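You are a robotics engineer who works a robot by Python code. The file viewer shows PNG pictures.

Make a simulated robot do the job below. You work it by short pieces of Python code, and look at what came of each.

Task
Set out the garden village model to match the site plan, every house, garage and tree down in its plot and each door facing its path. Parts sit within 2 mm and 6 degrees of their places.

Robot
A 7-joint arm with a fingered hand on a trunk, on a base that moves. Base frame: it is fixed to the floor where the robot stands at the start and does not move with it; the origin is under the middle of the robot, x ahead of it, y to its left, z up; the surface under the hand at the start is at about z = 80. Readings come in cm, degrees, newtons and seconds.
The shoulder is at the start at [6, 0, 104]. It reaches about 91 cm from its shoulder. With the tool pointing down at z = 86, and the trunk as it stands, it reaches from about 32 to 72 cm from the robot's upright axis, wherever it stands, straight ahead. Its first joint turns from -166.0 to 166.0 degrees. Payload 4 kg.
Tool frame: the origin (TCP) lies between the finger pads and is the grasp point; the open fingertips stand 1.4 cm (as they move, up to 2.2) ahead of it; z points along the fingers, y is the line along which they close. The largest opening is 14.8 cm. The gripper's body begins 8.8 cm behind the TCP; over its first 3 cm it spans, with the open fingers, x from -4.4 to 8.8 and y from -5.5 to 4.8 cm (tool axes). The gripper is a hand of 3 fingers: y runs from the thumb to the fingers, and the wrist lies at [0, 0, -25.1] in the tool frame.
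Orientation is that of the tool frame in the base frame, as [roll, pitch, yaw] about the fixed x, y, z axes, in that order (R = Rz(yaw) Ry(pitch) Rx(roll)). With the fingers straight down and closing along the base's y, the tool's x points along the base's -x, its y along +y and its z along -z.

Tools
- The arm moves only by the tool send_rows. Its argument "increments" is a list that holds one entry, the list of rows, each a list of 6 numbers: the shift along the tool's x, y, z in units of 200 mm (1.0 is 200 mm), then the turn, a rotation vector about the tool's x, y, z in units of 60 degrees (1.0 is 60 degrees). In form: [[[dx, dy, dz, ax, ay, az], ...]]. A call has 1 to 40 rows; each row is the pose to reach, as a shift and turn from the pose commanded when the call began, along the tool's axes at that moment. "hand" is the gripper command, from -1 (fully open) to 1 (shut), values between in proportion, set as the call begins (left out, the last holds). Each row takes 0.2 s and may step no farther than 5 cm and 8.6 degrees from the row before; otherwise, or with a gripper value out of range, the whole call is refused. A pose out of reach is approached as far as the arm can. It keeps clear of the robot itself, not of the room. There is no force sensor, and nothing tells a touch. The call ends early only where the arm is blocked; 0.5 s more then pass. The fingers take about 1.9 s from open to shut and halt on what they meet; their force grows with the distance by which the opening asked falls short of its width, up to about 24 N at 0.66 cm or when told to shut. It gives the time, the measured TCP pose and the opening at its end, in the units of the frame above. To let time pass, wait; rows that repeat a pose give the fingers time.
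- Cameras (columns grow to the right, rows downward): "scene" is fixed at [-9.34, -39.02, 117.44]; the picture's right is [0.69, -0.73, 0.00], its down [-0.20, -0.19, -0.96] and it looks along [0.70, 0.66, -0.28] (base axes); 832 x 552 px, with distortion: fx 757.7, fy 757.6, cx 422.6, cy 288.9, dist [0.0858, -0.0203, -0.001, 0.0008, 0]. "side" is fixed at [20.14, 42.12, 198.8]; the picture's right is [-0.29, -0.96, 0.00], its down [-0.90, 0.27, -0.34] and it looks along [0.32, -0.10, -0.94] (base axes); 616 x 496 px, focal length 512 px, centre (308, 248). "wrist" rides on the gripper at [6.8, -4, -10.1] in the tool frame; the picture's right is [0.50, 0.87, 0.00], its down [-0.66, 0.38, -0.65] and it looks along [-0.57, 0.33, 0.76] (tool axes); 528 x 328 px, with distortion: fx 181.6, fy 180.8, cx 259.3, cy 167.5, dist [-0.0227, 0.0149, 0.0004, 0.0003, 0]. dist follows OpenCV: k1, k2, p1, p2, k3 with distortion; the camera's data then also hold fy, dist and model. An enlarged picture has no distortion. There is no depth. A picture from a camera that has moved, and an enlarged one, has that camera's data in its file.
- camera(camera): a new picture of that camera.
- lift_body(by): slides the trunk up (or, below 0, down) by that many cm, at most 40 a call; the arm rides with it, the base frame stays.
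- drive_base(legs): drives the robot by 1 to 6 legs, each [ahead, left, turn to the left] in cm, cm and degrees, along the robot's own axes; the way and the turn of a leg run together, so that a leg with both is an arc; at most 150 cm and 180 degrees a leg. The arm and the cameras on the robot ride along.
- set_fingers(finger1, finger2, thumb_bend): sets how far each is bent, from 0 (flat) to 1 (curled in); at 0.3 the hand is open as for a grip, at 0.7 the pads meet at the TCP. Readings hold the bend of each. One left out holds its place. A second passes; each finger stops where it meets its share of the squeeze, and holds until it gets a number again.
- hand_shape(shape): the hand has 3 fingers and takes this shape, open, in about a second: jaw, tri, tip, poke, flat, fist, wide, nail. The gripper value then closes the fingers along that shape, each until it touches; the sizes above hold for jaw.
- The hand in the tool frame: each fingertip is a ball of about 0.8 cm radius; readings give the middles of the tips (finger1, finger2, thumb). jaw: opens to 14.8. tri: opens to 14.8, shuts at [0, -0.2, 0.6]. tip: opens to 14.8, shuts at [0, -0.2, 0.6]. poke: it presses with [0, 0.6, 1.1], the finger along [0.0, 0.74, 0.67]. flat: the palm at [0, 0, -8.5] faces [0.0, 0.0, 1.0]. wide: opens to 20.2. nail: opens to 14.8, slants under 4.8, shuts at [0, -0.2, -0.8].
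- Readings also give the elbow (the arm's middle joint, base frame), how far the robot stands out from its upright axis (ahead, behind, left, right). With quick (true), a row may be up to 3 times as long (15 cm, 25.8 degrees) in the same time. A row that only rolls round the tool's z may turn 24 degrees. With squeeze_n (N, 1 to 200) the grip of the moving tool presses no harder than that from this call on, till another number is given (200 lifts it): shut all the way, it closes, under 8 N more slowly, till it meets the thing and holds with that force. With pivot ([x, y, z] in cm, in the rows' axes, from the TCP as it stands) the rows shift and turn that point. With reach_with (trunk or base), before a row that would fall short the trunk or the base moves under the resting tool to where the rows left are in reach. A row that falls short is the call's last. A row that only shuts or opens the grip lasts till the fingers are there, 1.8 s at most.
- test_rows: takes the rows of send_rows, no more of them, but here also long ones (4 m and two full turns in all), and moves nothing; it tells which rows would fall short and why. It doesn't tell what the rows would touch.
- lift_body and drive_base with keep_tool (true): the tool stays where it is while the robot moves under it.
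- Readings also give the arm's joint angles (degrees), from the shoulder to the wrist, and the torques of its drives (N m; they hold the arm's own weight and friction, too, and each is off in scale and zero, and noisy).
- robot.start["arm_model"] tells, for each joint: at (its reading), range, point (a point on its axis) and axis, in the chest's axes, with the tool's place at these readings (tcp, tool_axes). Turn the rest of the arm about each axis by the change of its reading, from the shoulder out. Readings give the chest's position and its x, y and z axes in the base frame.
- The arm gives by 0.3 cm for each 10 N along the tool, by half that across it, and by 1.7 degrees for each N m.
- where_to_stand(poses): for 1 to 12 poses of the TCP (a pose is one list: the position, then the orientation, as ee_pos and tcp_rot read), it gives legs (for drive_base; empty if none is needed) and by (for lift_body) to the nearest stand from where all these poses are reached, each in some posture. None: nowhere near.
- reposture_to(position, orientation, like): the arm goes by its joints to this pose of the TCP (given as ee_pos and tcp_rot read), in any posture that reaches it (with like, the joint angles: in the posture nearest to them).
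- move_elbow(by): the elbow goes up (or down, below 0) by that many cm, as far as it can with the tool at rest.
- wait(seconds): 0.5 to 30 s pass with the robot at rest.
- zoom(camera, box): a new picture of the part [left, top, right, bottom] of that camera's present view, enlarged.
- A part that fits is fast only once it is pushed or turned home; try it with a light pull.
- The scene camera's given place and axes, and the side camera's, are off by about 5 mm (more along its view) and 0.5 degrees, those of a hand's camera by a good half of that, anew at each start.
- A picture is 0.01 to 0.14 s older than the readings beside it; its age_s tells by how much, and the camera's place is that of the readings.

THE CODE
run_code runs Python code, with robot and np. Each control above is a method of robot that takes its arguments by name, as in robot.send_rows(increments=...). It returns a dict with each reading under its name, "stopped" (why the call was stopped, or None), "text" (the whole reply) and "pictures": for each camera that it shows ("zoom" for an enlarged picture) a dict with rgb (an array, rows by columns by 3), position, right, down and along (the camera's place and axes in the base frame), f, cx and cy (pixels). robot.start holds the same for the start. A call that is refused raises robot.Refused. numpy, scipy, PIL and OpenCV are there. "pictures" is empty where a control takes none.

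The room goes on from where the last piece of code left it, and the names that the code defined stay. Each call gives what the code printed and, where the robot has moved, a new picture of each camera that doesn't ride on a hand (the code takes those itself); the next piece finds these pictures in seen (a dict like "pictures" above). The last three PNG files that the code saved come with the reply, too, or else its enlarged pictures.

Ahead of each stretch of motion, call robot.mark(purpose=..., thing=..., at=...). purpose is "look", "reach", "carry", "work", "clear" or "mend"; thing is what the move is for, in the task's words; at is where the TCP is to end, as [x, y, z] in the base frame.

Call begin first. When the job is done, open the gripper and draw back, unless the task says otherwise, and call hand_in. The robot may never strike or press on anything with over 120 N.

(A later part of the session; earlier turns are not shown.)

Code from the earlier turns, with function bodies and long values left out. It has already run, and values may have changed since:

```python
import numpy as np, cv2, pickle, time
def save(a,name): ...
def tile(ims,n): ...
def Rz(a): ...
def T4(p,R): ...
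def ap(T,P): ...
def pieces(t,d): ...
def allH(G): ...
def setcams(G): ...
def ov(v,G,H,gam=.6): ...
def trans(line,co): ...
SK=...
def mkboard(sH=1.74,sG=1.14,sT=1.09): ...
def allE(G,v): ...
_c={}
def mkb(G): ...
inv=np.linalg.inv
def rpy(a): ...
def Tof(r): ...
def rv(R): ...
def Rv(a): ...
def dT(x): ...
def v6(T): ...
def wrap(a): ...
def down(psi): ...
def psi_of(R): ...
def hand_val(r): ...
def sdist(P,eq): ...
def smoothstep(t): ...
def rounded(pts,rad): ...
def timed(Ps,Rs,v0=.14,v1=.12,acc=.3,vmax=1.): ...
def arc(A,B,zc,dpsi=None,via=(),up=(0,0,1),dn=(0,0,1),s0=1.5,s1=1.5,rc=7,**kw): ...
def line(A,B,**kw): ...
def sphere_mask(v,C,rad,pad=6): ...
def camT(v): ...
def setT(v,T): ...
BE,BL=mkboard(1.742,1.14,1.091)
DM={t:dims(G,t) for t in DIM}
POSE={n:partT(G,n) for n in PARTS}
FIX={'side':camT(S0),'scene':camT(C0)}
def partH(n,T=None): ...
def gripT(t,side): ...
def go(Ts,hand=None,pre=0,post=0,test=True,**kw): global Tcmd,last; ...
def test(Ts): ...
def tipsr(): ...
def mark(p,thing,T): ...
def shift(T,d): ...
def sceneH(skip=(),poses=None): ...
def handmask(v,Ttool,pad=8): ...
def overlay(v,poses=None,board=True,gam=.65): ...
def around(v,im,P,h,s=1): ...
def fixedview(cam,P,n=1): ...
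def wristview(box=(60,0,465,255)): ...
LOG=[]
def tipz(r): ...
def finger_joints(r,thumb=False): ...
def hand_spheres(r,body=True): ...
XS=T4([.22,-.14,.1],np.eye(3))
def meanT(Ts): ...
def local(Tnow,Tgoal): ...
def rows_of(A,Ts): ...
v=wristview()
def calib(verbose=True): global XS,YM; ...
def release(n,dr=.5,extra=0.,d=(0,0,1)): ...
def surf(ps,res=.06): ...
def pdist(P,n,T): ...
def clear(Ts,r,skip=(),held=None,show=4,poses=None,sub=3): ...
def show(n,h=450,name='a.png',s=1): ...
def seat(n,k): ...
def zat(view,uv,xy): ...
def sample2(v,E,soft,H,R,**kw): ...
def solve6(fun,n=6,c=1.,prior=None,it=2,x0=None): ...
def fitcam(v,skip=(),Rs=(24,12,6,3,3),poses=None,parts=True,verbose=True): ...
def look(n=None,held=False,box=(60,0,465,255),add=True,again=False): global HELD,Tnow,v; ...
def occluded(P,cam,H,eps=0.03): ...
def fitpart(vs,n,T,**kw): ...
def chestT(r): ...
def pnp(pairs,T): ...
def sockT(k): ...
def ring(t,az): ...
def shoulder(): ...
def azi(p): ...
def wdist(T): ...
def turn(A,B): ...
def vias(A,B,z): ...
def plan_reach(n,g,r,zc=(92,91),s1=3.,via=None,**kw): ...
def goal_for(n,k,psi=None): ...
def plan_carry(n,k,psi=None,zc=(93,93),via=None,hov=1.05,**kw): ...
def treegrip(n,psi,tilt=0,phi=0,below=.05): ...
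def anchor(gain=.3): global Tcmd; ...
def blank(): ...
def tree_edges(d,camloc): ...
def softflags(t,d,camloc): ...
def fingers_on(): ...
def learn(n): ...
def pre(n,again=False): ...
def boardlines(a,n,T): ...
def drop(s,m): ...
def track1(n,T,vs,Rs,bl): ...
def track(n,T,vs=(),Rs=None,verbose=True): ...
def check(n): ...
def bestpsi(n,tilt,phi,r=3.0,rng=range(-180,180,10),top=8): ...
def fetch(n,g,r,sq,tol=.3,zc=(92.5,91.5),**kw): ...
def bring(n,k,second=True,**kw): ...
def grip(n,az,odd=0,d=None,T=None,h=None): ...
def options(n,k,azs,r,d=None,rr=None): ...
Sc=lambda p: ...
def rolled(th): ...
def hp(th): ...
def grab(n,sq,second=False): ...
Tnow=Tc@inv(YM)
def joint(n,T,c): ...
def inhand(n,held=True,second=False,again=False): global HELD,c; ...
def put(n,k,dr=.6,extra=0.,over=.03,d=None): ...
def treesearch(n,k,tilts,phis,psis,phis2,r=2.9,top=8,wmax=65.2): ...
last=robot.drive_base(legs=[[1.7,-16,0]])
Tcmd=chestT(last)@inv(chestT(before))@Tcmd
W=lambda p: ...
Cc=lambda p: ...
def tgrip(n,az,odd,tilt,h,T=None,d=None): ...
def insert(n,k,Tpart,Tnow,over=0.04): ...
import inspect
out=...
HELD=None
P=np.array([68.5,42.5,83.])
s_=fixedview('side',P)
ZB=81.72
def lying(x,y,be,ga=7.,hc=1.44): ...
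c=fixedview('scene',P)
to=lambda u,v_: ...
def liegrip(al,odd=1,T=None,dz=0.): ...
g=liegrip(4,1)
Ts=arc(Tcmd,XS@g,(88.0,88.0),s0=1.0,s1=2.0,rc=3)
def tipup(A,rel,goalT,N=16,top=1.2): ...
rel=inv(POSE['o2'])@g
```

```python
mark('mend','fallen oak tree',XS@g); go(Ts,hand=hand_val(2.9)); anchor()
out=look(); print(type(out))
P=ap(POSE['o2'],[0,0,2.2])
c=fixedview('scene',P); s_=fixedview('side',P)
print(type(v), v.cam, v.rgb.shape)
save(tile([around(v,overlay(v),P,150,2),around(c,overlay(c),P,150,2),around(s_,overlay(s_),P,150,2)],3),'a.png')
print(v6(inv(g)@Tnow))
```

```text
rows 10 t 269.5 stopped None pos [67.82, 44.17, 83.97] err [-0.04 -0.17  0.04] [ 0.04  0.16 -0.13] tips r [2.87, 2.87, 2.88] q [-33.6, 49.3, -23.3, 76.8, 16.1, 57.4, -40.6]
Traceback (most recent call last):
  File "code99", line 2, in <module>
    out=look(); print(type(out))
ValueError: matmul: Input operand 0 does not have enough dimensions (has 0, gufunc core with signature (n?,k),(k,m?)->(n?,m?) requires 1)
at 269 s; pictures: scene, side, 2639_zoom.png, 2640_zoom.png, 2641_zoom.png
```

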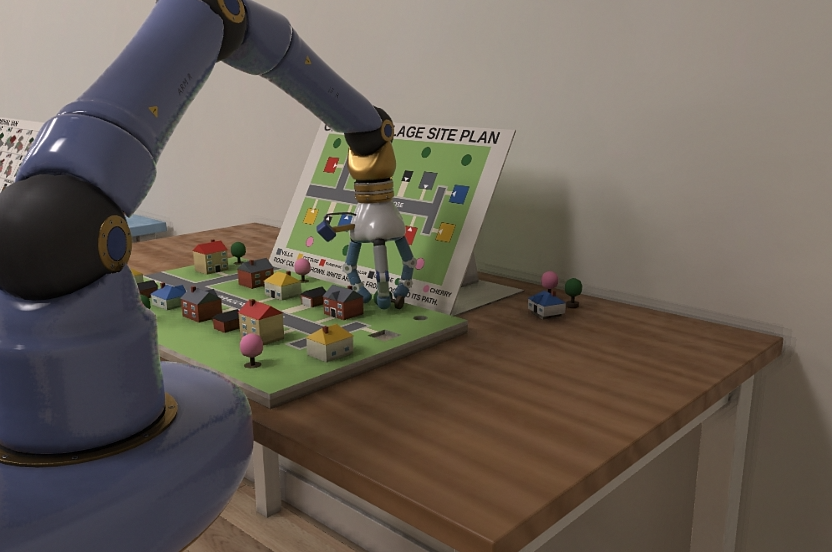

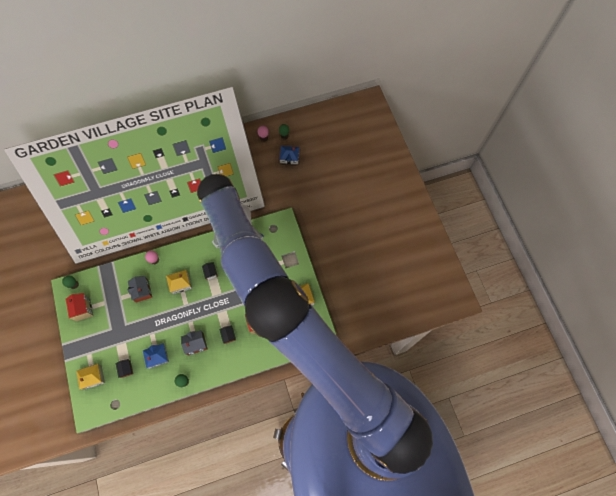

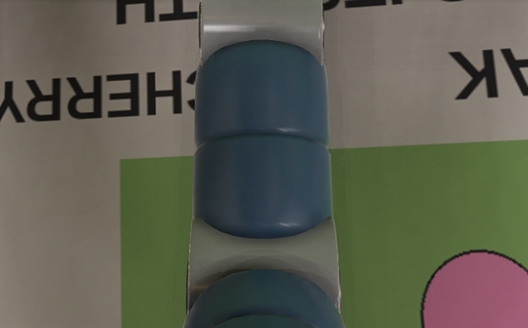

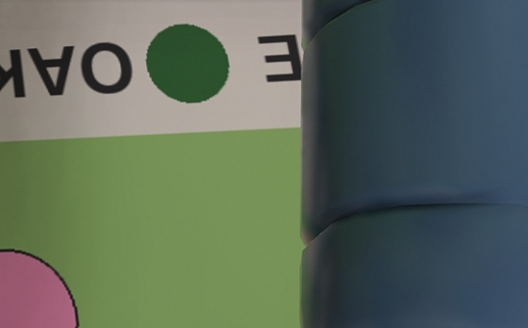

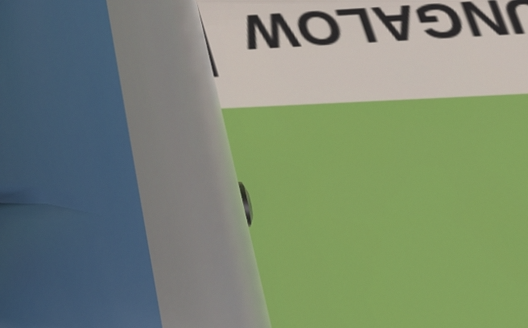

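```python
import types,linecache
def names(co):
    s_=set(co.co_names)
    for k in co.co_consts:
        if isinstance(k,types.CodeType): s_|=names(k)
    return s_
fs={k:f_ for k,f_ in globals().items() if isinstance(f_,types.FunctionType) and f_.__globals__ is globals()}
used={}
for k,f_ in fs.items():
    for nm in names(f_.__code__):
        if nm in globals() and nm not in fs and not isinstance(globals()[nm],types.ModuleType): used.setdefault(nm,[]).append(k)
for nm,l in sorted(used.items()): print(nm,type(globals()[nm]).__name__,l)
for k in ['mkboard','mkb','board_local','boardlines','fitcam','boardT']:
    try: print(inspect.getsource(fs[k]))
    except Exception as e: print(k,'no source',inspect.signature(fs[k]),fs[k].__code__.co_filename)
```

```text
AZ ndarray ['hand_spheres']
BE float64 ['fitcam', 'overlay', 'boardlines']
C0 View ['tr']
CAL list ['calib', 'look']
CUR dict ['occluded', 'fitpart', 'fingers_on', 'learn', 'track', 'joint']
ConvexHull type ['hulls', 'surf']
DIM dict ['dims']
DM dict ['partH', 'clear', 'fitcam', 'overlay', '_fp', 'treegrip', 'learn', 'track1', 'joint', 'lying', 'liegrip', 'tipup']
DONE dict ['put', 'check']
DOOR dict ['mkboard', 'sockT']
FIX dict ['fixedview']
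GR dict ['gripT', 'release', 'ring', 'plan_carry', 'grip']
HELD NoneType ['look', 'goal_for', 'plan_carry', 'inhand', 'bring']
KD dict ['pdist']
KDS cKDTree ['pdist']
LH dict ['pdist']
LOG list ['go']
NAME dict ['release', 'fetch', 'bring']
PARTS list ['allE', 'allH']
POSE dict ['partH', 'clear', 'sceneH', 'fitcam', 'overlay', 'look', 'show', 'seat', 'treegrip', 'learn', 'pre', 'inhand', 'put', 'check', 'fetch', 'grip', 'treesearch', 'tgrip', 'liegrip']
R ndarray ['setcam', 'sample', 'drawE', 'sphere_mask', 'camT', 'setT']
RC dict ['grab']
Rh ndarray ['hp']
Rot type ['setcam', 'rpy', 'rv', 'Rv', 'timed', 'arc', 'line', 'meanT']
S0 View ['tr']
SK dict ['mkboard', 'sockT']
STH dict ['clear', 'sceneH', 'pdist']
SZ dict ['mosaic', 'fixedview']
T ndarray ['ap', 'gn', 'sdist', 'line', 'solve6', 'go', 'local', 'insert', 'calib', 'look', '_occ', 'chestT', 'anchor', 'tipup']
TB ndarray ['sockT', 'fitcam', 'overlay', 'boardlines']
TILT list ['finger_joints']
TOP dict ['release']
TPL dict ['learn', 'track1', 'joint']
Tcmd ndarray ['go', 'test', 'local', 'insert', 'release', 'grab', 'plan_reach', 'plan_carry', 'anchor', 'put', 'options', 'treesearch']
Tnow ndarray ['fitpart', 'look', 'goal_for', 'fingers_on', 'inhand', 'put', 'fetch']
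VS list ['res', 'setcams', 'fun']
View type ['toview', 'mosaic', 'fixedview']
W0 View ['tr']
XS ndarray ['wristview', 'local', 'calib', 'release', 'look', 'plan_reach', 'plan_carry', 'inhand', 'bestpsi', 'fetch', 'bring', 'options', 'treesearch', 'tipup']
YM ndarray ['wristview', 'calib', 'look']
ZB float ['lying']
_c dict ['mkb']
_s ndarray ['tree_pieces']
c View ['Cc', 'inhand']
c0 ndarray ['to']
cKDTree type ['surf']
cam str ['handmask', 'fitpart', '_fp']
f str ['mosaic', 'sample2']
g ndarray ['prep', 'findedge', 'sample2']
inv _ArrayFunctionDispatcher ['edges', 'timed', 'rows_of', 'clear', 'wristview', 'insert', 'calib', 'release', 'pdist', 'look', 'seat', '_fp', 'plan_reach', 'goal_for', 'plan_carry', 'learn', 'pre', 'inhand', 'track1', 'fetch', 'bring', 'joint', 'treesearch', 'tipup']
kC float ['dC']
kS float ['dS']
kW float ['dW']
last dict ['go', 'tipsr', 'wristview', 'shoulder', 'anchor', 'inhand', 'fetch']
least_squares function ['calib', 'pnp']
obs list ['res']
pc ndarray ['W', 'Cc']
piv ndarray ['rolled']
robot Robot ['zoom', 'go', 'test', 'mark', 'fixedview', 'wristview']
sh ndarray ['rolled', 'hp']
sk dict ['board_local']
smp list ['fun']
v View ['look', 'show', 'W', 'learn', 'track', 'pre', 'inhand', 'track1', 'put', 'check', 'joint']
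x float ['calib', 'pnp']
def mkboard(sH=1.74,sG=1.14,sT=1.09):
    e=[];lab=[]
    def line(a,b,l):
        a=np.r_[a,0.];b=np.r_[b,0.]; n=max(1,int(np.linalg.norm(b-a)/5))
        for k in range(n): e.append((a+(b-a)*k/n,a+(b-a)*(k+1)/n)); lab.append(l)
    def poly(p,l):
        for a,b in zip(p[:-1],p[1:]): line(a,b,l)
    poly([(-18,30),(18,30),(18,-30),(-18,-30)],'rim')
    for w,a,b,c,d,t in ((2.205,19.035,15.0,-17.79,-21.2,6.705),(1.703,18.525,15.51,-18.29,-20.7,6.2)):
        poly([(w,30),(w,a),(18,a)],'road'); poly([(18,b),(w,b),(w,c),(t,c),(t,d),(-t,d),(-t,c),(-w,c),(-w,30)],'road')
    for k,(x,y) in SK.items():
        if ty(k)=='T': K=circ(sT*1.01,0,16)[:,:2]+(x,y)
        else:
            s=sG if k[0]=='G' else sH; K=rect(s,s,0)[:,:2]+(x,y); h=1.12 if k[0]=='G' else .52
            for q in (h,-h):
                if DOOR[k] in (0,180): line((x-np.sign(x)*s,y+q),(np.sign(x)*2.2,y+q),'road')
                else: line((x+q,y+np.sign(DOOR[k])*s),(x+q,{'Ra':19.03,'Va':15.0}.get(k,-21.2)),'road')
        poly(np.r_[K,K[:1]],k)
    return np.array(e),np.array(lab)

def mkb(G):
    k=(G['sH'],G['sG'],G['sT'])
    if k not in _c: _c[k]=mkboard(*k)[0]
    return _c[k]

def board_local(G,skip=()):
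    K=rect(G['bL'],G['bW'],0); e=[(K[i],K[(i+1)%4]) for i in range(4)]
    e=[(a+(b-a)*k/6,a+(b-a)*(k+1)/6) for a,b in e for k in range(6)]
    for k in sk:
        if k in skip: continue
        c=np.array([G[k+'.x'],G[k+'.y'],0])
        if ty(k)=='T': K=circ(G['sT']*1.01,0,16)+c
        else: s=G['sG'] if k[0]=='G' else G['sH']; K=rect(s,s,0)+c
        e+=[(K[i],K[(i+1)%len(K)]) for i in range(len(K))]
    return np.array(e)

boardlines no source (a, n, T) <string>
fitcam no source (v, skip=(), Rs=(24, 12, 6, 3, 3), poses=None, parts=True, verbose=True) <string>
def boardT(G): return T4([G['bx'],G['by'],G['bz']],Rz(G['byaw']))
at 269 s; pictures: none, as the robot has not moved
```

```python
print(list(_c.keys())[-3:], [ (k,type(globals()[k]).__name__) for k in ('BL','G','BLAB') if k in globals()])
BE=mkboard()[0]; print(BE.shape, len(BL) if 'BL' in globals() else None)
out=look()
P=ap(POSE['o2'],[0,0,2.2])
c=fixedview('scene',P)
print(type(v), v.cam, v.rgb.shape)
save(tile([around(v,overlay(v),P,200,2),around(c,overlay(c),P,200,2)],2),'a.png')
print(v6(inv(g)@Tnow))
print(LOG[-3:] if len(str(LOG[-3:]))<1500 else len(LOG))
```

```text
[(np.float64(1.7415490110340264), np.float64(1.1408022363468464), np.float64(1.090816987491908)), (np.float64(1.7415490110340264), np.float64(1.1398022363468465), np.float64(1.091816987491908)), (np.float64(1.7415447399190773), np.float64(1.1396431174433188), np.float64(1.0907328367597242))] [('BL', 'ndarray'), ('G', 'dict')]
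(274, 2, 3) 274
cam fit n 938 med 0.68 inl 0.61
cam vs predicted [ 0.04  0.22 -0.01] [-0.2  -0.   -0.11]
<class 'View'> wrist (1526, 2416, 3)
[ 0.    0.   -0.04  0.24  0.03  0.22]
90
at 269 s; pictures: a.png
```

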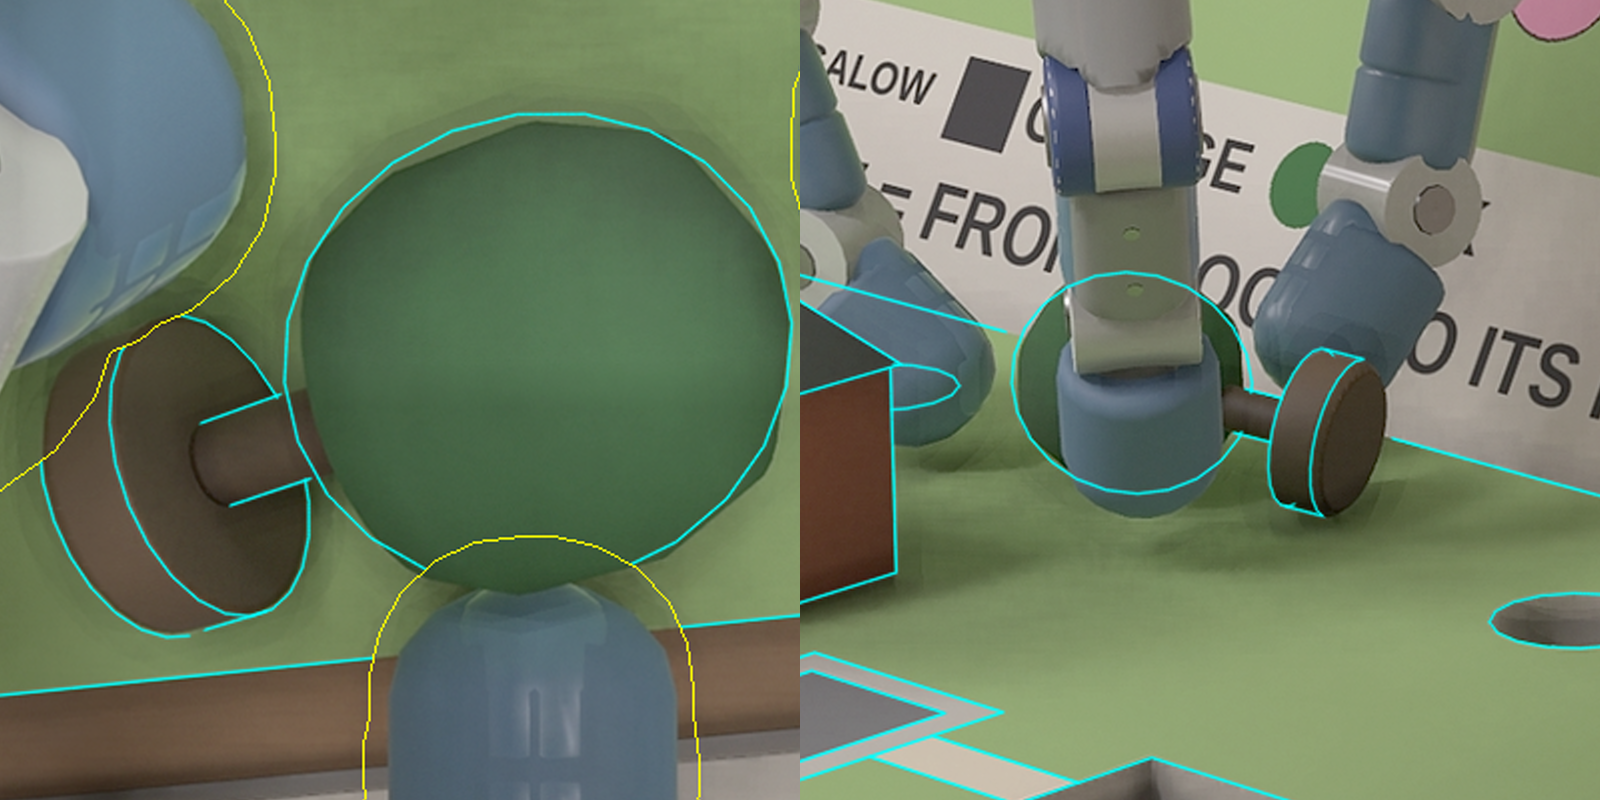

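```python
learn('o2')
go([Tcmd],hand=hand_val(1.5),squeeze_n=3)
inhand('o2',held=False,second=True)
print(last['fingertips'],last['bend'])
print('crown centre in tool',ap(HELD[1],[0,0,3.215]),'axis',HELD[1][:3,2])
```

```text
learned 291 edge points
rows 1 t 270.3 stopped None pos [67.81, 44.18, 84.0] err [-0.04 -0.11  0.06] [ 0.03  0.11 -0.09] tips r [2.26, 2.07, 2.03] q [-33.6, 49.3, -23.3, 76.8, 16.1, 57.4, -40.6]
cam fit n 862 med 0.59 inl 0.68
cam vs predicted [ 0.02  0.19 -0.03] [-0.16 -0.01 -0.11]
o2 track n 190 [] scores [107, 156, 152] med 0.25 inl 0.92
o2 shift from expected [-0.27  0.01  0.07 -0.55  4.17  0.02]
  scene camera: n 115 inl 0.63 depth shift -0.0 used
  tips in its frame [[0.25, 0.0, 5.4], [-0.13, -1.76, 2.08], [-0.17, 1.75, 2.15]]
[[1.97, 1.1, 0.61], [-1.81, 1.0, 0.62], [-0.03, -2.03, 0.58]] [0.62, 0.63, 0.63]
crown centre in tool [0.05 0.02 0.62] axis [ 0.87  0.49 -0.12]
at 270 s; pictures: scene, side, a.png
```

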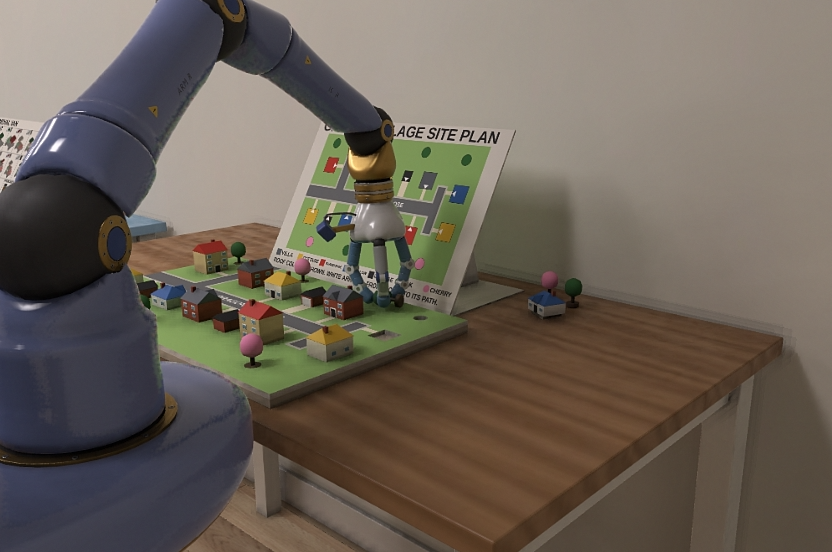

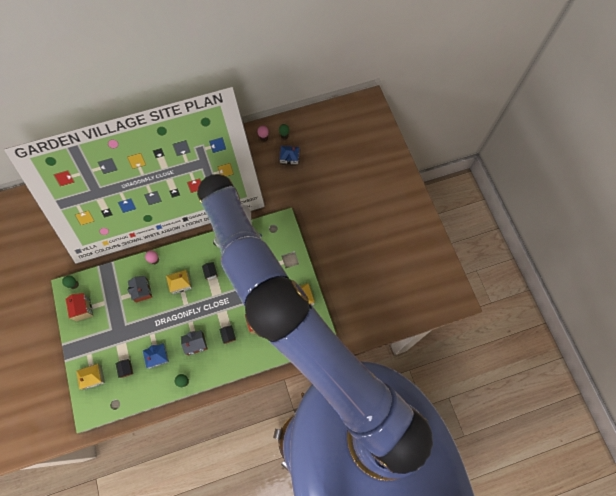

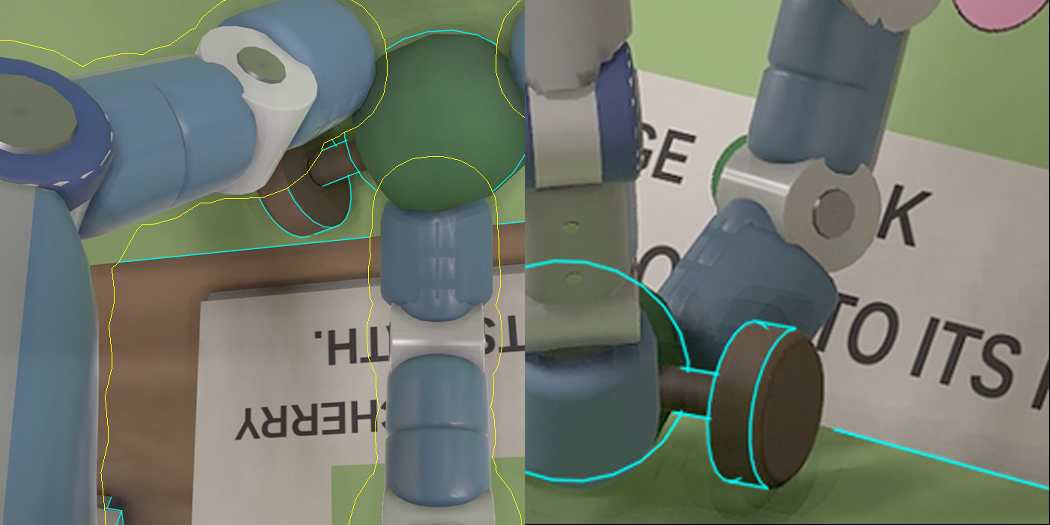

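```python
rel=inv(HELD[1]); print(SK['oc'])
def stand(ph,tt,dz,k='oc'):
    """tree pose over plot k whose holding fingers point to azimuth ph, its top tipped tt away from the hand"""
    zt=rel[:3,2]; a0=np.degrees(np.arctan2(zt[1],zt[0]))
    return T4(sockT(k)[:3,3]+[0,0,dz],Rz(ph)@Rv([0,tt,0])@Rz(-a0))
for ph in (90,100,105,110,113):
  for tt in (0,3,6):
    q=stand(ph,tt,0)@rel
    print(ph,tt,'lean',round(np.degrees(np.arccos(-q[2,2])),1),'w',round(wdist(XS@q),1),clear([q,q],2.1,skip=('o2',),show=3),clear([q,q],2.7,skip=('o2',),show=1))
```

```text
(14, -24)
90 0 lean 83.2 w 58.1 [('board', (-0.76, 0.0)), ('table', (0.57, 0.0)), ('foot', (2.45, 0.0))] [('board', (-0.89, 0.0))]
90 3 lean 80.2 w 57.7 [('board', (-0.51, 0.0)), ('table', (1.16, 0.0)), ('foot', (2.38, 0.0))] [('board', (-0.66, 0.0))]
90 6 lean 77.2 w 57.2 [('board', (-0.26, 0.0)), ('table', (1.6, 0.0)), ('foot', (2.3, 0.0))] [('board', (-0.43, 0.0))]
100 0 lean 83.2 w 62.1 [('board', (-0.72, 0.0)), ('table', (0.57, 0.0)), ('foot', (1.75, 0.0))] [('board', (-0.89, 0.0))]
100 3 lean 80.2 w 61.6 [('board', (-0.46, 0.0)), ('table', (1.16, 0.0)), ('foot', (1.7, 0.0))] [('board', (-0.63, 0.0))]
100 6 lean 77.2 w 61.1 [('board', (-0.23, 0.7)), ('table', (1.6, 0.0)), ('foot', (1.71, 0.0))] [('board', (-0.37, 0.0))]
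105 0 lean 83.2 w 64.0 [('board', (-0.72, 0.0)), ('table', (0.57, 0.0)), ('foot', (1.48, 0.0))] [('board', (-0.89, 0.0))]
105 3 lean 80.2 w 63.5 [('board', (-0.46, 0.0)), ('table', (1.16, 0.0)), ('foot', (1.49, 0.0))] [('board', (-0.63, 0.0))]
105 6 lean 77.2 w 63.0 [('board', (-0.21, 0.0)), ('foot', (1.52, 0.7)), ('table', (1.6, 0.0))] [('board', (-0.37, 0.0))]
110 0 lean 83.2 w 65.9 [('board', (-0.72, 0.3)), ('table', (0.57, 0.3)), ('foot', (1.3, 0.0))] [('board', (-0.88, 0.0))]
110 3 lean 80.2 w 65.4 [('board', (-0.46, 0.0)), ('table', (1.16, 0.0)), ('foot', (1.32, 0.0))] [('board', (-0.63, 0.0))]
110 6 lean 77.2 w 64.8 [('board', (-0.21, 0.0)), ('foot', (1.42, 0.0)), ('table', (1.6, 0.0))] [('board', (-0.37, 0.0))]
113 0 lean 83.2 w 66.9 [('board', (-0.72, 0.0)), ('table', (0.57, 0.0)), ('foot', (1.21, 0.0))] [('board', (-0.73, 0.0))]
113 3 lean 80.2 w 66.4 [('board', (-0.46, 0.0)), ('table', (1.16, 0.0)), ('foot', (1.25, 0.0))] [('board', (-0.63, 0.0))]
113 6 lean 77.2 w 65.9 [('board', (-0.21, 0.0)), ('foot', (1.42, 0.0)), ('table', (1.6, 0.0))] [('board', (-0.37, 0.0))]
at 270 s; pictures: none, as the robot has not moved
```

```python
def seen_frac(cam,Tt,q,r=2.1):
    S=hand_spheres(r); C=ap(q,S[:,:3]); rad=S[:,3]
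    C=np.r_[C,[ap(Tt,[0,0,3.215])]]; rad=np.r_[rad,1.47]
    an=np.radians(np.arange(0,360,15)); pts=ap(Tt,np.c_[1.056*np.cos(an),1.056*np.sin(an),np.full(len(an),.67)])
    o=FIX[cam][:3,3]; res_=[]
    for p_ in pts:
        d=o-p_; d/=np.linalg.norm(d); t=(C-p_)@d; dist=np.linalg.norm(C-p_-t[:,None]*d,axis=1); res_.append(not np.any((t>0)&(dist<rad)))
    return int(np.sum(res_))
for ph in range(20,111,10):
    Tt=stand(ph,5,1.1); q=Tt@rel
    print(ph,'side',seen_frac('side',Tt,q),'scene',seen_frac('scene',Tt,q),'w',round(wdist(XS@q),1),clear([q,shift(q,[0,0,-.7])],2.6,skip=('o2','board','table'),show=2))
```

```text
20 side 6 scene 2 w 32.6 [('Y3', (-0.95, 1.0)), ('V1', (2.34, 0.7))]
30 side 9 scene 0 w 34.5 [('Y3', (-0.85, 1.0)), ('V1', (3.04, 1.0))]
40 side 8 scene 0 w 37.3 [('Y3', (1.32, 0.0)), ('V1', (3.44, 1.0))]
50 side 7 scene 0 w 40.7 [('Y3', (2.88, 1.0)), ('V1', (3.71, 1.0))]
60 side 6 scene 0 w 44.6 [('foot', (3.45, 0.0)), ('V1', (3.92, 1.0))]
70 side 5 scene 2 w 48.8 [('foot', (3.01, 0.0)), ('V1', (4.21, 1.0))]
80 side 4 scene 4 w 53.0 [('foot', (2.56, 0.0)), ('sign', (4.0, 1.0))]
90 side 6 scene 5 w 57.1 [('foot', (2.13, 0.3)), ('sign', (3.6, 1.0))]
100 side 5 scene 0 w 61.1 [('foot', (1.68, 1.0)), ('sign', (3.18, 1.0))]
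110 side 5 scene 0 w 64.8 [('foot', (1.57, 1.0)), ('sign', (2.66, 1.0))]
at 270 s; pictures: none, as the robot has not moved
```

```python
goalT=stand(88,5,1.1)
T2=tipup(Tcmd,rel,goalT,N=16,top=1.0)
print(clear([inv(XS)@T for T in T2],2.1,held=HELD,skip=('table',),show=4))
Vv=np.concatenate(pieces('T',DM['T'])); print('tree low',[float(round(ap(inv(XS)@T@HELD[1],Vv)[:,2].min()-ZB,2)) for T in T2])
st=max(np.linalg.norm(rv(a[:3,:3].T@b[:3,:3])) for a,b in zip([Tcmd]+T2[:-1],T2)); print(st); assert st<8.5
tx=test(T2); print(tx); assert 'every row is in reach' in tx
mark('mend','fallen oak tree',T2[-1]); go(T2); anchor()
print(last['fingertips'])
inhand('o2',second=True); seat('o2','oc')
print('crown centre in tool',ap(HELD[1],[0,0,3.215]),'axis',HELD[1][:3,2])
P=ap(POSE['o2'],[0,0,1.2])
c=fixedview('scene',P); s_=fixedview('side',P)
save(tile([around(v,overlay(v),P,220,2)[::1,::1],around(c,overlay(c),P,110,4),around(s_,overlay(s_),P,110,4)],3),'b.png')
```

```text
[('board', (0.76, 15.0)), ('V1', (2.09, 0.0)), ('foot', (2.46, 15.0)), ('G1', (2.59, 0.0))]
tree low [0.93, 1.7, 2.14, 2.31, 2.31, 2.15, 1.89, 1.66, 1.48, 1.35, 1.28, 1.19, 0.96, 0.69, 0.46, 0.35]
7.691572008599193
every row is in reach
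fingertips at the last pose, as now bent (base frame): [[68.0, 36.9, 87.6], [69.8, 36.2, 84.5], [66.2, 36.3, 84.5]]
rows 16 t 273.8 stopped None pos [67.87, 35.85, 85.75] err [-0.01  0.02  0.16] [-0.05 -0.01  0.16] tips r [2.2, 2.2, 2.03] q [21.6, 66.4, 7.6, 76.4, 65.6, 85.1, -81.6]
[[1.96, 1.01, 0.57], [-1.93, 1.06, 0.57], [-0.03, -2.03, 0.58]]
cam fit n 1091 med 0.52 inl 0.72
cam vs predicted [ 0.05 -0.06 -0.15] [ 0.06  0.08 -0.04]
o2 track n 182 [] scores [125, 121, 121] med 0.44 inl 0.81
o2 shift from expected [-0.    0.02 -0.06  0.37  0.64  0.  ]
  scene camera: n 63 inl 0.63 depth shift -0.01 used
o2 in socket oc [ 0.01 -0.04  1.06 -5.6   0.79  0.  ]
crown centre in tool [ 0.01 -0.    0.65] axis [ 0.86  0.49 -0.11]
at 274 s; pictures: scene, side, a.png
```

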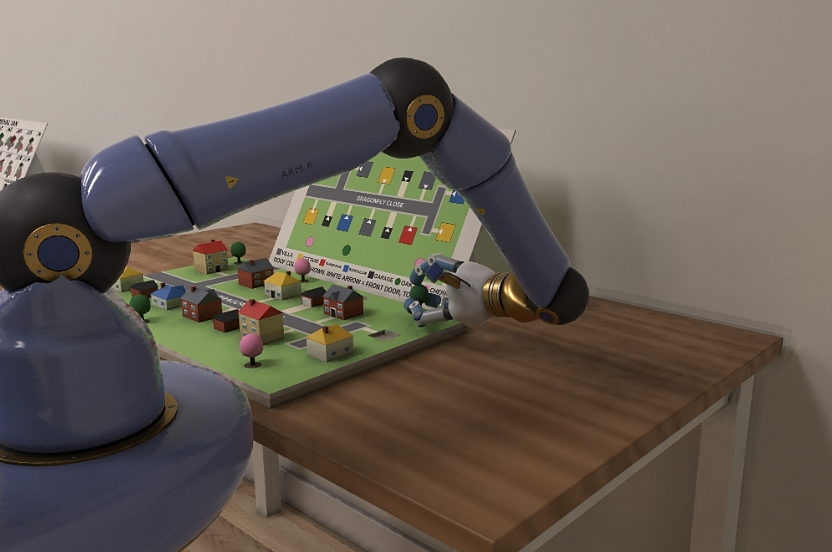

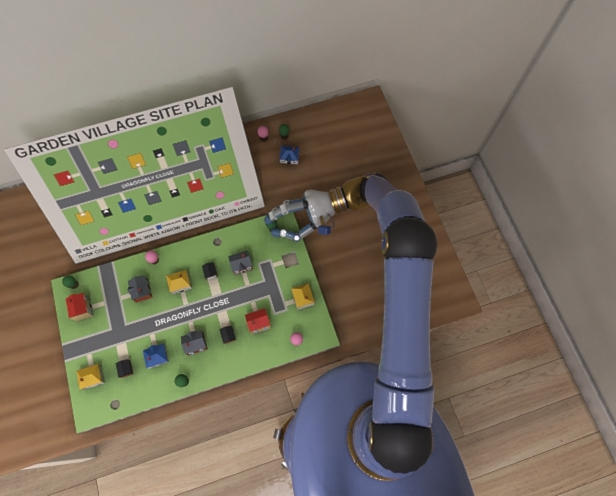

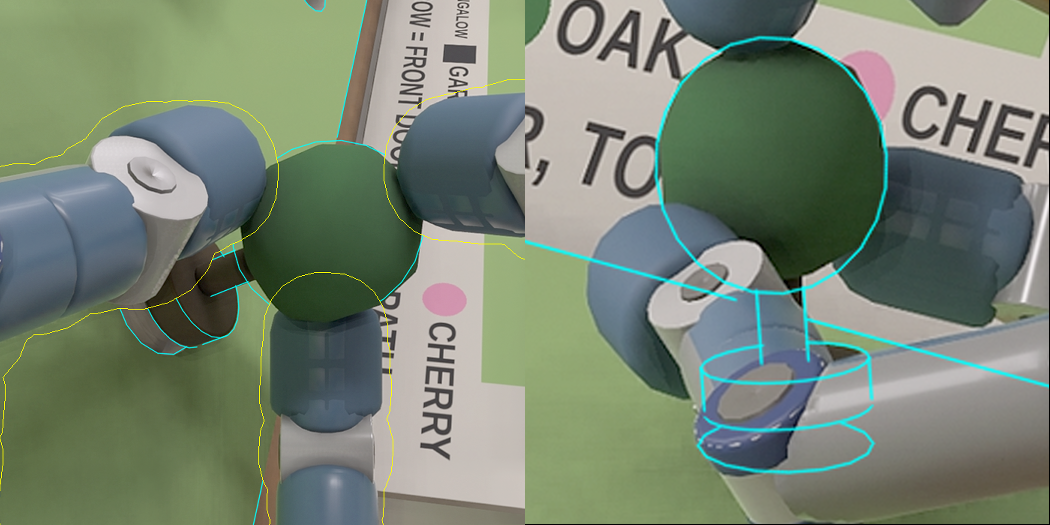

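View /workdir/runs/start0

```text
683M	/workdir/runs/start0
4.3M	/workdir/runs/start0/C0.png
5.2M	/workdir/runs/start0/S0.png
3.7M	/workdir/runs/start0/W0.png
624K	/workdir/runs/start0/a.png
1.7M	/workdir/runs/start0/b.png
1.2M	/workdir/runs/start0/c.png
8.0K	/workdir/runs/start0/lib.py
4.0K	/workdir/runs/start0/lib10.py
4.0K	/workdir/runs/start0/lib11.py
8.0K	/workdir/runs/start0/lib2.py
8.0K	/workdir/runs/start0/lib3.py
8.0K	/workdir/runs/start0/lib4.py
4.0K	/workdir/runs/start0/lib5.py
4.0K	/workdir/runs/start0/lib6.py
4.0K	/workdir/runs/start0/lib7.py
4.0K	/workdir/runs/start0/lib8.py
4.0K	/workdir/runs/start0/lib9.py
4.0K	/workdir/runs/start0/now.json
534M	/workdir/runs/start0/pics
4.0K	/workdir/runs/start0/pics/000_scene.json
564K	/workdir/runs/start0/pics/000_scene.png
4.0K	/workdir/runs/start0/pics/000_side.json
404K	/workdir/runs/start0/pics/000_side.png
4.0K	/workdir/runs/start0/pics/000_wrist.json
228K	/workdir/runs/start0/pics/000_wrist.png
4.0K	/workdir/runs/start0/pics/001_scene.json
564K	/workdir/runs/start0/pics/001_scene.png
4.0K	/workdir/runs/start0/pics/001_side.json
404K	/workdir/runs/start0/pics/001_side.png
4.0K	/workdir/runs/start0/pics/002_zoom.json
388K	/workdir/runs/start0/pics/002_zoom.png
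4.0K	/workdir/runs/start0/pics/003_zoom.json
388K	/workdir/runs/start0/pics/003_zoom.png
4.0K	/workdir/runs/start0/pics/004_zoom.json
372K	/workdir/runs/start0/pics/004_zoom.png
4.0K	/workdir/runs/start0/pics/005_zoom.json
528K	/workdir/runs/start0/pics/005_zoom.png
4.0K	/workdir/runs/start0/pics/006_zoom.json
520K	/workdir/runs/start0/pics/006_zoom.png
4.0K	/workdir/runs/start0/pics/007_zoom.json
520K	/workdir/runs/start0/pics/007_zoom.png
4.0K	/workdir/runs/start0/pics/008_wrist.json
232K	/workdir/runs/start0/pics/008_wrist.png
4.0K	/workdir/runs/start0/pics/009_zoom.json
596K	/workdir/runs/start0/pics/009_zoom.png
4.0K	/workdir/runs/start0/pics/010_zoom.json
604K	/workdir/runs/start0/pics/010_zoom.png
4.0K	/workdir/runs/start0/pics/011_zoom.json
336K	/workdir/runs/start0/pics/011_zoom.png
4.0K	/workdir/runs/start0/pics/012_zoom.json
496K	/workdir/runs/start0/pics/012_zoom.png
4.0K	/workdir/runs/start0/pics/013_zoom.json
184K	/workdir/runs/start0/pics/013_zoom.png
4.0K	/workdir/runs/start0/pics/014_zoom.json
356K	/workdir/runs/start0/pics/014_zoom.png
4.0K	/workdir/runs/start0/pics/015_zoom.json
356K	/workdir/runs/start0/pics/015_zoom.png
4.0K	/workdir/runs/start0/pics/016_zoom.json
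320K	/workdir/runs/start0/pics/016_zoom.png
4.0K	/workdir/runs/start0/pics/017_zoom.json
308K	/workdir/runs/start0/pics/017_zoom.png
4.0K	/workdir/runs/start0/pics/018_zoom.json
300K	/workdir/runs/start0/pics/018_zoom.png
4.0K	/workdir/runs/start0/pics/019_zoom.json
360K	/workdir/runs/start0/pics/019_zoom.png
4.0K	/workdir/runs/start0/pics/020_zoom.json
368K	/workdir/runs/start0/pics/020_zoom.png
4.0K	/workdir/runs/start0/pics/021_zoom.json
328K	/workdir/runs/start0/pics/021_zoom.png
4.0K	/workdir/runs/start0/pics/022_zoom.json
332K	/workdir/runs/start0/pics/022_zoom.png
4.0K	/workdir/runs/start0/pics/023_zoom.json
340K	/workdir/runs/start0/pics/023_zoom.png
4.0K	/workdir/runs/start0/pics/024_zoom.json
340K	/workdir/runs/start0/pics/024_zoom.png
4.0K	/workdir/runs/start0/pics/025_zoom.json
332K	/workdir/runs/start0/pics/025_zoom.png
4.0K	/workdir/runs/start0/pics/026_zoom.json
328K	/workdir/runs/start0/pics/026_zoom.png
4.0K	/workdir/runs/start0/pics/027_zoom.json
328K	/workdir/runs/start0/pics/027_zoom.png
4.0K	/workdir/runs/start0/pics/028_zoom.json
340K	/workdir/runs/start0/pics/028_zoom.png
4.0K	/workdir/runs/start0/pics/029_zoom.json
316K	/workdir/runs/start0/pics/029_zoom.png
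4.0K	/workdir/runs/start0/pics/030_zoom.json
328K	/workdir/runs/start0/pics/030_zoom.png
4.0K	/workdir/runs/start0/pics/031_zoom.json
320K	/workdir/runs/start0/pics/031_zoom.png
4.0K	/workdir/runs/start0/pics/032_zoom.json
324K	/workdir/runs/start0/pics/032_zoom.png
4.0K	/workdir/runs/start0/pics/033_zoom.json
324K	/workdir/runs/start0/pics/033_zoom.png
4.0K	/workdir/runs/start0/pics/034_zoom.json
312K	/workdir/runs/start0/pics/034_zoom.png
4.0K	/workdir/runs/start0/pics/035_zoom.json
316K	/workdir/runs/start0/pics/035_zoom.png
4.0K	/workdir/runs/start0/pics/036_zoom.json
320K	/workdir/runs/start0/pics/036_zoom.png
4.0K	/workdir/runs/start0/pics/037_zoom.json
340K	/workdir/runs/start0/pics/037_zoom.png
4.0K	/workdir/runs/start0/pics/038_zoom.json
340K	/workdir/runs/start0/pics/038_zoom.png
4.0K	/workdir/runs/start0/pics/039_zoom.json
532K	/workdir/runs/start0/pics/039_zoom.png
4.0K	/workdir/runs/start0/pics/040_zoom.json
540K	/workdir/runs/start0/pics/040_zoom.png
4.0K	/workdir/runs/start0/pics/041_zoom.json
500K	/workdir/runs/start0/pics/041_zoom.png
4.0K	/workdir/runs/start0/pics/042_zoom.json
476K	/workdir/runs/start0/pics/042_zoom.png
4.0K	/workdir/runs/start0/pics/043_zoom.json
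496K	/workdir/runs/start0/pics/043_zoom.png
4.0K	/workdir/runs/start0/pics/044_zoom.json
500K	/workdir/runs/start0/pics/044_zoom.png
4.0K	/workdir/runs/start0/pics/045_zoom.json
496K	/workdir/runs/start0/pics/045_zoom.png
4.0K	/workdir/runs/start0/pics/046_zoom.json
500K	/workdir/runs/start0/pics/046_zoom.png
4.0K	/workdir/runs/start0/pics/047_zoom.json
504K	/workdir/runs/start0/pics/047_zoom.png
4.0K	/workdir/runs/start0/pics/048_zoom.json
508K	/workdir/runs/start0/pics/048_zoom.png
4.0K	/workdir/runs/start0/pics/049_zoom.json
492K	/workdir/runs/start0/pics/049_zoom.png
4.0K	/workdir/runs/start0/pics/050_zoom.json
480K	/workdir/runs/start0/pics/050_zoom.png
4.0K	/workdir/runs/start0/pics/051_zoom.json
496K	/workdir/runs/start0/pics/051_zoom.png
4.0K	/workdir/runs/start0/pics/052_zoom.json
496K	/workdir/runs/start0/pics/052_zoom.png
4.0K	/workdir/runs/start0/pics/053_zoom.json
488K	/workdir/runs/start0/pics/053_zoom.png
4.0K	/workdir/runs/start0/pics/054_zoom.json
472K	/workdir/runs/start0/pics/054_zoom.png
4.0K	/workdir/runs/start0/pics/055_zoom.json
180K	/workdir/runs/start0/pics/055_zoom.png
4.0K	/workdir/runs/start0/pics/056_zoom.json
184K	/workdir/runs/start0/pics/056_zoom.png
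4.0K	/workdir/runs/start0/pics/057_zoom.json
188K	/workdir/runs/start0/pics/057_zoom.png
4.0K	/workdir/runs/start0/pics/058_zoom.json
196K	/workdir/runs/start0/pics/058_zoom.png
4.0K	/workdir/runs/start0/pics/059_zoom.json
192K	/workdir/runs/start0/pics/059_zoom.png
4.0K	/workdir/runs/start0/pics/060_zoom.json
196K	/workdir/runs/start0/pics/060_zoom.png
4.0K	/workdir/runs/start0/pics/061_zoom.json
188K	/workdir/runs/start0/pics/061_zoom.png
4.0K	/workdir/runs/start0/pics/062_zoom.json
196K	/workdir/runs/start0/pics/062_zoom.png
4.0K	/workdir/runs/start0/pics/063_zoom.json
188K	/workdir/runs/start0/pics/063_zoom.png
4.0K	/workdir/runs/start0/pics/064_zoom.json
196K	/workdir/runs/start0/pics/064_zoom.png
4.0K	/workdir/runs/start0/pics/065_zoom.json
204K	/workdir/runs/start0/pics/065_zoom.png
4.0K	/workdir/runs/start0/pics/066_zoom.json
208K	/workdir/runs/start0/pics/066_zoom.png
4.0K	/workdir/runs/start0/pics/067_zoom.json
184K	/workdir/runs/start0/pics/067_zoom.png
4.0K	/workdir/runs/start0/pics/068_zoom.json
188K	/workdir/runs/start0/pics/068_zoom.png
4.0K	/workdir/runs/start0/pics/069_zoom.json
192K	/workdir/runs/start0/pics/069_zoom.png
4.0K	/workdir/runs/start0/pics/070_zoom.json
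192K	/workdir/runs/start0/pics/070_zoom.png
4.0K	/workdir/runs/start0/pics/071_zoom.json
196K	/workdir/runs/start0/pics/071_zoom.png
4.0K	/workdir/runs/start0/pics/072_zoom.json
208K	/workdir/runs/start0/pics/072_zoom.png
4.0K	/workdir/runs/start0/pics/073_zoom.json
176K	/workdir/runs/start0/pics/073_zoom.png
4.0K	/workdir/runs/start0/pics/074_zoom.json
180K	/workdir/runs/start0/pics/074_zoom.png
4.0K	/workdir/runs/start0/pics/075_zoom.json
196K	/workdir/runs/start0/pics/075_zoom.png
4.0K	/workdir/runs/start0/pics/076_zoom.json
192K	/workdir/runs/start0/pics/076_zoom.png
4.0K	/workdir/runs/start0/pics/077_zoom.json
184K	/workdir/runs/start0/pics/077_zoom.png
4.0K	/workdir/runs/start0/pics/078_zoom.json
< truncated lines 184-5102 >
4.0K	/workdir/runs/start0/pics/908_zoom.json
172K	/workdir/runs/start0/pics/908_zoom.png
4.0K	/workdir/runs/start0/pics/909_zoom.json
168K	/workdir/runs/start0/pics/909_zoom.png
4.0K	/workdir/runs/start0/pics/910_zoom.json
164K	/workdir/runs/start0/pics/910_zoom.png
4.0K	/workdir/runs/start0/pics/911_zoom.json
168K	/workdir/runs/start0/pics/911_zoom.png
4.0K	/workdir/runs/start0/pics/912_zoom.json
168K	/workdir/runs/start0/pics/912_zoom.png
4.0K	/workdir/runs/start0/pics/913_zoom.json
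176K	/workdir/runs/start0/pics/913_zoom.png
4.0K	/workdir/runs/start0/pics/914_zoom.json
532K	/workdir/runs/start0/pics/914_zoom.png
4.0K	/workdir/runs/start0/pics/915_scene.json
568K	/workdir/runs/start0/pics/915_scene.png
4.0K	/workdir/runs/start0/pics/915_side.json
392K	/workdir/runs/start0/pics/915_side.png
4.0K	/workdir/runs/start0/pics/917_zoom.json
156K	/workdir/runs/start0/pics/917_zoom.png
4.0K	/workdir/runs/start0/pics/918_zoom.json
156K	/workdir/runs/start0/pics/918_zoom.png
4.0K	/workdir/runs/start0/pics/919_zoom.json
160K	/workdir/runs/start0/pics/919_zoom.png
4.0K	/workdir/runs/start0/pics/920_zoom.json
160K	/workdir/runs/start0/pics/920_zoom.png
4.0K	/workdir/runs/start0/pics/921_zoom.json
160K	/workdir/runs/start0/pics/921_zoom.png
4.0K	/workdir/runs/start0/pics/922_zoom.json
156K	/workdir/runs/start0/pics/922_zoom.png
4.0K	/workdir/runs/start0/pics/923_zoom.json
156K	/workdir/runs/start0/pics/923_zoom.png
4.0K	/workdir/runs/start0/pics/924_zoom.json
160K	/workdir/runs/start0/pics/924_zoom.png
4.0K	/workdir/runs/start0/pics/925_zoom.json
160K	/workdir/runs/start0/pics/925_zoom.png
4.0K	/workdir/runs/start0/pics/926_zoom.json
160K	/workdir/runs/start0/pics/926_zoom.png
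4.0K	/workdir/runs/start0/pics/927_zoom.json
164K	/workdir/runs/start0/pics/927_zoom.png
4.0K	/workdir/runs/start0/pics/928_zoom.json
176K	/workdir/runs/start0/pics/928_zoom.png
4.0K	/workdir/runs/start0/pics/929_zoom.json
176K	/workdir/runs/start0/pics/929_zoom.png
4.0K	/workdir/runs/start0/pics/930_zoom.json
184K	/workdir/runs/start0/pics/930_zoom.png
4.0K	/workdir/runs/start0/pics/931_zoom.json
164K	/workdir/runs/start0/pics/931_zoom.png
4.0K	/workdir/runs/start0/pics/932_zoom.json
184K	/workdir/runs/start0/pics/932_zoom.png
4.0K	/workdir/runs/start0/pics/933_zoom.json
176K	/workdir/runs/start0/pics/933_zoom.png
4.0K	/workdir/runs/start0/pics/934_zoom.json
176K	/workdir/runs/start0/pics/934_zoom.png
4.0K	/workdir/runs/start0/pics/935_zoom.json
180K	/workdir/runs/start0/pics/935_zoom.png
4.0K	/workdir/runs/start0/pics/936_zoom.json
172K	/workdir/runs/start0/pics/936_zoom.png
4.0K	/workdir/runs/start0/pics/937_zoom.json
168K	/workdir/runs/start0/pics/937_zoom.png
4.0K	/workdir/runs/start0/pics/938_zoom.json
164K	/workdir/runs/start0/pics/938_zoom.png
4.0K	/workdir/runs/start0/pics/939_zoom.json
172K	/workdir/runs/start0/pics/939_zoom.png
4.0K	/workdir/runs/start0/pics/940_zoom.json
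172K	/workdir/runs/start0/pics/940_zoom.png
4.0K	/workdir/runs/start0/pics/941_zoom.json
172K	/workdir/runs/start0/pics/941_zoom.png
4.0K	/workdir/runs/start0/pics/943_zoom.json
160K	/workdir/runs/start0/pics/943_zoom.png
4.0K	/workdir/runs/start0/pics/944_zoom.json
156K	/workdir/runs/start0/pics/944_zoom.png
4.0K	/workdir/runs/start0/pics/945_zoom.json
156K	/workdir/runs/start0/pics/945_zoom.png
4.0K	/workdir/runs/start0/pics/946_zoom.json
156K	/workdir/runs/start0/pics/946_zoom.png
4.0K	/workdir/runs/start0/pics/947_zoom.json
168K	/workdir/runs/start0/pics/947_zoom.png
4.0K	/workdir/runs/start0/pics/948_zoom.json
160K	/workdir/runs/start0/pics/948_zoom.png
4.0K	/workdir/runs/start0/pics/949_zoom.json
156K	/workdir/runs/start0/pics/949_zoom.png
4.0K	/workdir/runs/start0/pics/950_zoom.json
164K	/workdir/runs/start0/pics/950_zoom.png
4.0K	/workdir/runs/start0/pics/951_zoom.json
160K	/workdir/runs/start0/pics/951_zoom.png
4.0K	/workdir/runs/start0/pics/952_zoom.json
160K	/workdir/runs/start0/pics/952_zoom.png
4.0K	/workdir/runs/start0/pics/953_zoom.json
176K	/workdir/runs/start0/pics/953_zoom.png
4.0K	/workdir/runs/start0/pics/954_zoom.json
188K	/workdir/runs/start0/pics/954_zoom.png
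4.0K	/workdir/runs/start0/pics/955_zoom.json
176K	/workdir/runs/start0/pics/955_zoom.png
4.0K	/workdir/runs/start0/pics/956_zoom.json
188K	/workdir/runs/start0/pics/956_zoom.png
4.0K	/workdir/runs/start0/pics/957_zoom.json
176K	/workdir/runs/start0/pics/957_zoom.png
4.0K	/workdir/runs/start0/pics/958_zoom.json
184K	/workdir/runs/start0/pics/958_zoom.png
4.0K	/workdir/runs/start0/pics/959_zoom.json
172K	/workdir/runs/start0/pics/959_zoom.png
4.0K	/workdir/runs/start0/pics/960_zoom.json
172K	/workdir/runs/start0/pics/960_zoom.png
4.0K	/workdir/runs/start0/pics/961_zoom.json
180K	/workdir/runs/start0/pics/961_zoom.png
4.0K	/workdir/runs/start0/pics/962_zoom.json
172K	/workdir/runs/start0/pics/962_zoom.png
4.0K	/workdir/runs/start0/pics/963_zoom.json
168K	/workdir/runs/start0/pics/963_zoom.png
4.0K	/workdir/runs/start0/pics/964_zoom.json
168K	/workdir/runs/start0/pics/964_zoom.png
4.0K	/workdir/runs/start0/pics/965_zoom.json
172K	/workdir/runs/start0/pics/965_zoom.png
4.0K	/workdir/runs/start0/pics/966_zoom.json
172K	/workdir/runs/start0/pics/966_zoom.png
4.0K	/workdir/runs/start0/pics/967_zoom.json
176K	/workdir/runs/start0/pics/967_zoom.png
4.0K	/workdir/runs/start0/pics/968_scene.json
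568K	/workdir/runs/start0/pics/968_scene.png
4.0K	/workdir/runs/start0/pics/968_side.json
392K	/workdir/runs/start0/pics/968_side.png
4.0K	/workdir/runs/start0/pics/971_zoom.json
164K	/workdir/runs/start0/pics/971_zoom.png
4.0K	/workdir/runs/start0/pics/972_zoom.json
164K	/workdir/runs/start0/pics/972_zoom.png
4.0K	/workdir/runs/start0/pics/973_zoom.json
156K	/workdir/runs/start0/pics/973_zoom.png
4.0K	/workdir/runs/start0/pics/974_zoom.json
164K	/workdir/runs/start0/pics/974_zoom.png
4.0K	/workdir/runs/start0/pics/975_zoom.json
168K	/workdir/runs/start0/pics/975_zoom.png
4.0K	/workdir/runs/start0/pics/976_zoom.json
164K	/workdir/runs/start0/pics/976_zoom.png
4.0K	/workdir/runs/start0/pics/977_zoom.json
164K	/workdir/runs/start0/pics/977_zoom.png
4.0K	/workdir/runs/start0/pics/978_zoom.json
168K	/workdir/runs/start0/pics/978_zoom.png
4.0K	/workdir/runs/start0/pics/979_zoom.json
160K	/workdir/runs/start0/pics/979_zoom.png
4.0K	/workdir/runs/start0/pics/980_zoom.json
156K	/workdir/runs/start0/pics/980_zoom.png
4.0K	/workdir/runs/start0/pics/981_zoom.json
176K	/workdir/runs/start0/pics/981_zoom.png
4.0K	/workdir/runs/start0/pics/982_zoom.json
188K	/workdir/runs/start0/pics/982_zoom.png
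4.0K	/workdir/runs/start0/pics/983_zoom.json
200K	/workdir/runs/start0/pics/983_zoom.png
4.0K	/workdir/runs/start0/pics/984_zoom.json
188K	/workdir/runs/start0/pics/984_zoom.png
4.0K	/workdir/runs/start0/pics/985_zoom.json
164K	/workdir/runs/start0/pics/985_zoom.png
4.0K	/workdir/runs/start0/pics/986_zoom.json
168K	/workdir/runs/start0/pics/986_zoom.png
4.0K	/workdir/runs/start0/pics/987_zoom.json
176K	/workdir/runs/start0/pics/987_zoom.png
4.0K	/workdir/runs/start0/pics/988_zoom.json
176K	/workdir/runs/start0/pics/988_zoom.png
4.0K	/workdir/runs/start0/pics/989_zoom.json
168K	/workdir/runs/start0/pics/989_zoom.png
4.0K	/workdir/runs/start0/pics/990_zoom.json
168K	/workdir/runs/start0/pics/990_zoom.png
4.0K	/workdir/runs/start0/pics/991_zoom.json
176K	/workdir/runs/start0/pics/991_zoom.png
4.0K	/workdir/runs/start0/pics/992_zoom.json
172K	/workdir/runs/start0/pics/992_zoom.png
4.0K	/workdir/runs/start0/pics/993_zoom.json
172K	/workdir/runs/start0/pics/993_zoom.png
4.0K	/workdir/runs/start0/pics/994_zoom.json
164K	/workdir/runs/start0/pics/994_zoom.png
4.0K	/workdir/runs/start0/pics/995_zoom.json
160K	/workdir/runs/start0/pics/995_zoom.png
4.0K	/workdir/runs/start0/pics/997_zoom.json
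168K	/workdir/runs/start0/pics/997_zoom.png
4.0K	/workdir/runs/start0/pics/998_zoom.json
164K	/workdir/runs/start0/pics/998_zoom.png
4.0K	/workdir/runs/start0/pics/999_zoom.json
160K	/workdir/runs/start0/pics/999_zoom.png
0	/workdir/runs/start0/printed.txt
852K	/workdir/runs/start0/w.png
564K	/workdir/runs/start0/zd.png
572K	/workdir/runs/start0/ze.png
```

```python
P=ap(POSE['o2'],[0,0,.6])
a1=around(v,overlay(v),P,140,2); a2=around(s_,overlay(s_),P,70,4); a3=around(s_,overlay(s_,{}),P,70,4)
save(tile([a1,a2,a3],3),'a.png')
S=hand_spheres(tipsr()); Pz=ap(Tnow,S[:,:3]); k_=np.argsort(Pz[:,2]-S[:,3])[:6]
print([(int(i),np.round(Pz[i],1).tolist(),round(float(Pz[i,2]-S[i,3]-ZB),2)) for i in k_])
print(clear([Tnow,shift(Tnow,[0,0,-.66])],2.15,skip=('o2',),show=3),clear([shift(Tnow,[0,0,-.66])]*2,2.6,skip=('o2',),show=3))
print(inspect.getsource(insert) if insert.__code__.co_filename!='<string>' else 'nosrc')
```

```text
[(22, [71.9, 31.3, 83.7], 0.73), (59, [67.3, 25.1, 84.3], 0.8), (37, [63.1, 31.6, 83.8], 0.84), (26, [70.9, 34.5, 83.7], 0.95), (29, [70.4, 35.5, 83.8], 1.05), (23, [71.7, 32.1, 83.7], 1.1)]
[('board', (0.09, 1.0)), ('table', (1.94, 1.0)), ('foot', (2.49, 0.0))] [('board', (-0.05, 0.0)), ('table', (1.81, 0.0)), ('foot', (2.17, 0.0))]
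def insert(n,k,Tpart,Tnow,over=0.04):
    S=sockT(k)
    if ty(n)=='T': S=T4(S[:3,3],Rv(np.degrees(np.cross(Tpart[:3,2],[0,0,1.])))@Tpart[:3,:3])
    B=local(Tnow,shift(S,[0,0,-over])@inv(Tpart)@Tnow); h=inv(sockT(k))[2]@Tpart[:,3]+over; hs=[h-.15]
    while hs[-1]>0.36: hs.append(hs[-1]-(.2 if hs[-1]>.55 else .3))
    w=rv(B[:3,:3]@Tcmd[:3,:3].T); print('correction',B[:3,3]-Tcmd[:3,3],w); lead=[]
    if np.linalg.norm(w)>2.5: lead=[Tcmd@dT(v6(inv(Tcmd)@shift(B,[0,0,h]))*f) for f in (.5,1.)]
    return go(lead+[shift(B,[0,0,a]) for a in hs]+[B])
at 274 s; pictures: a.png
```

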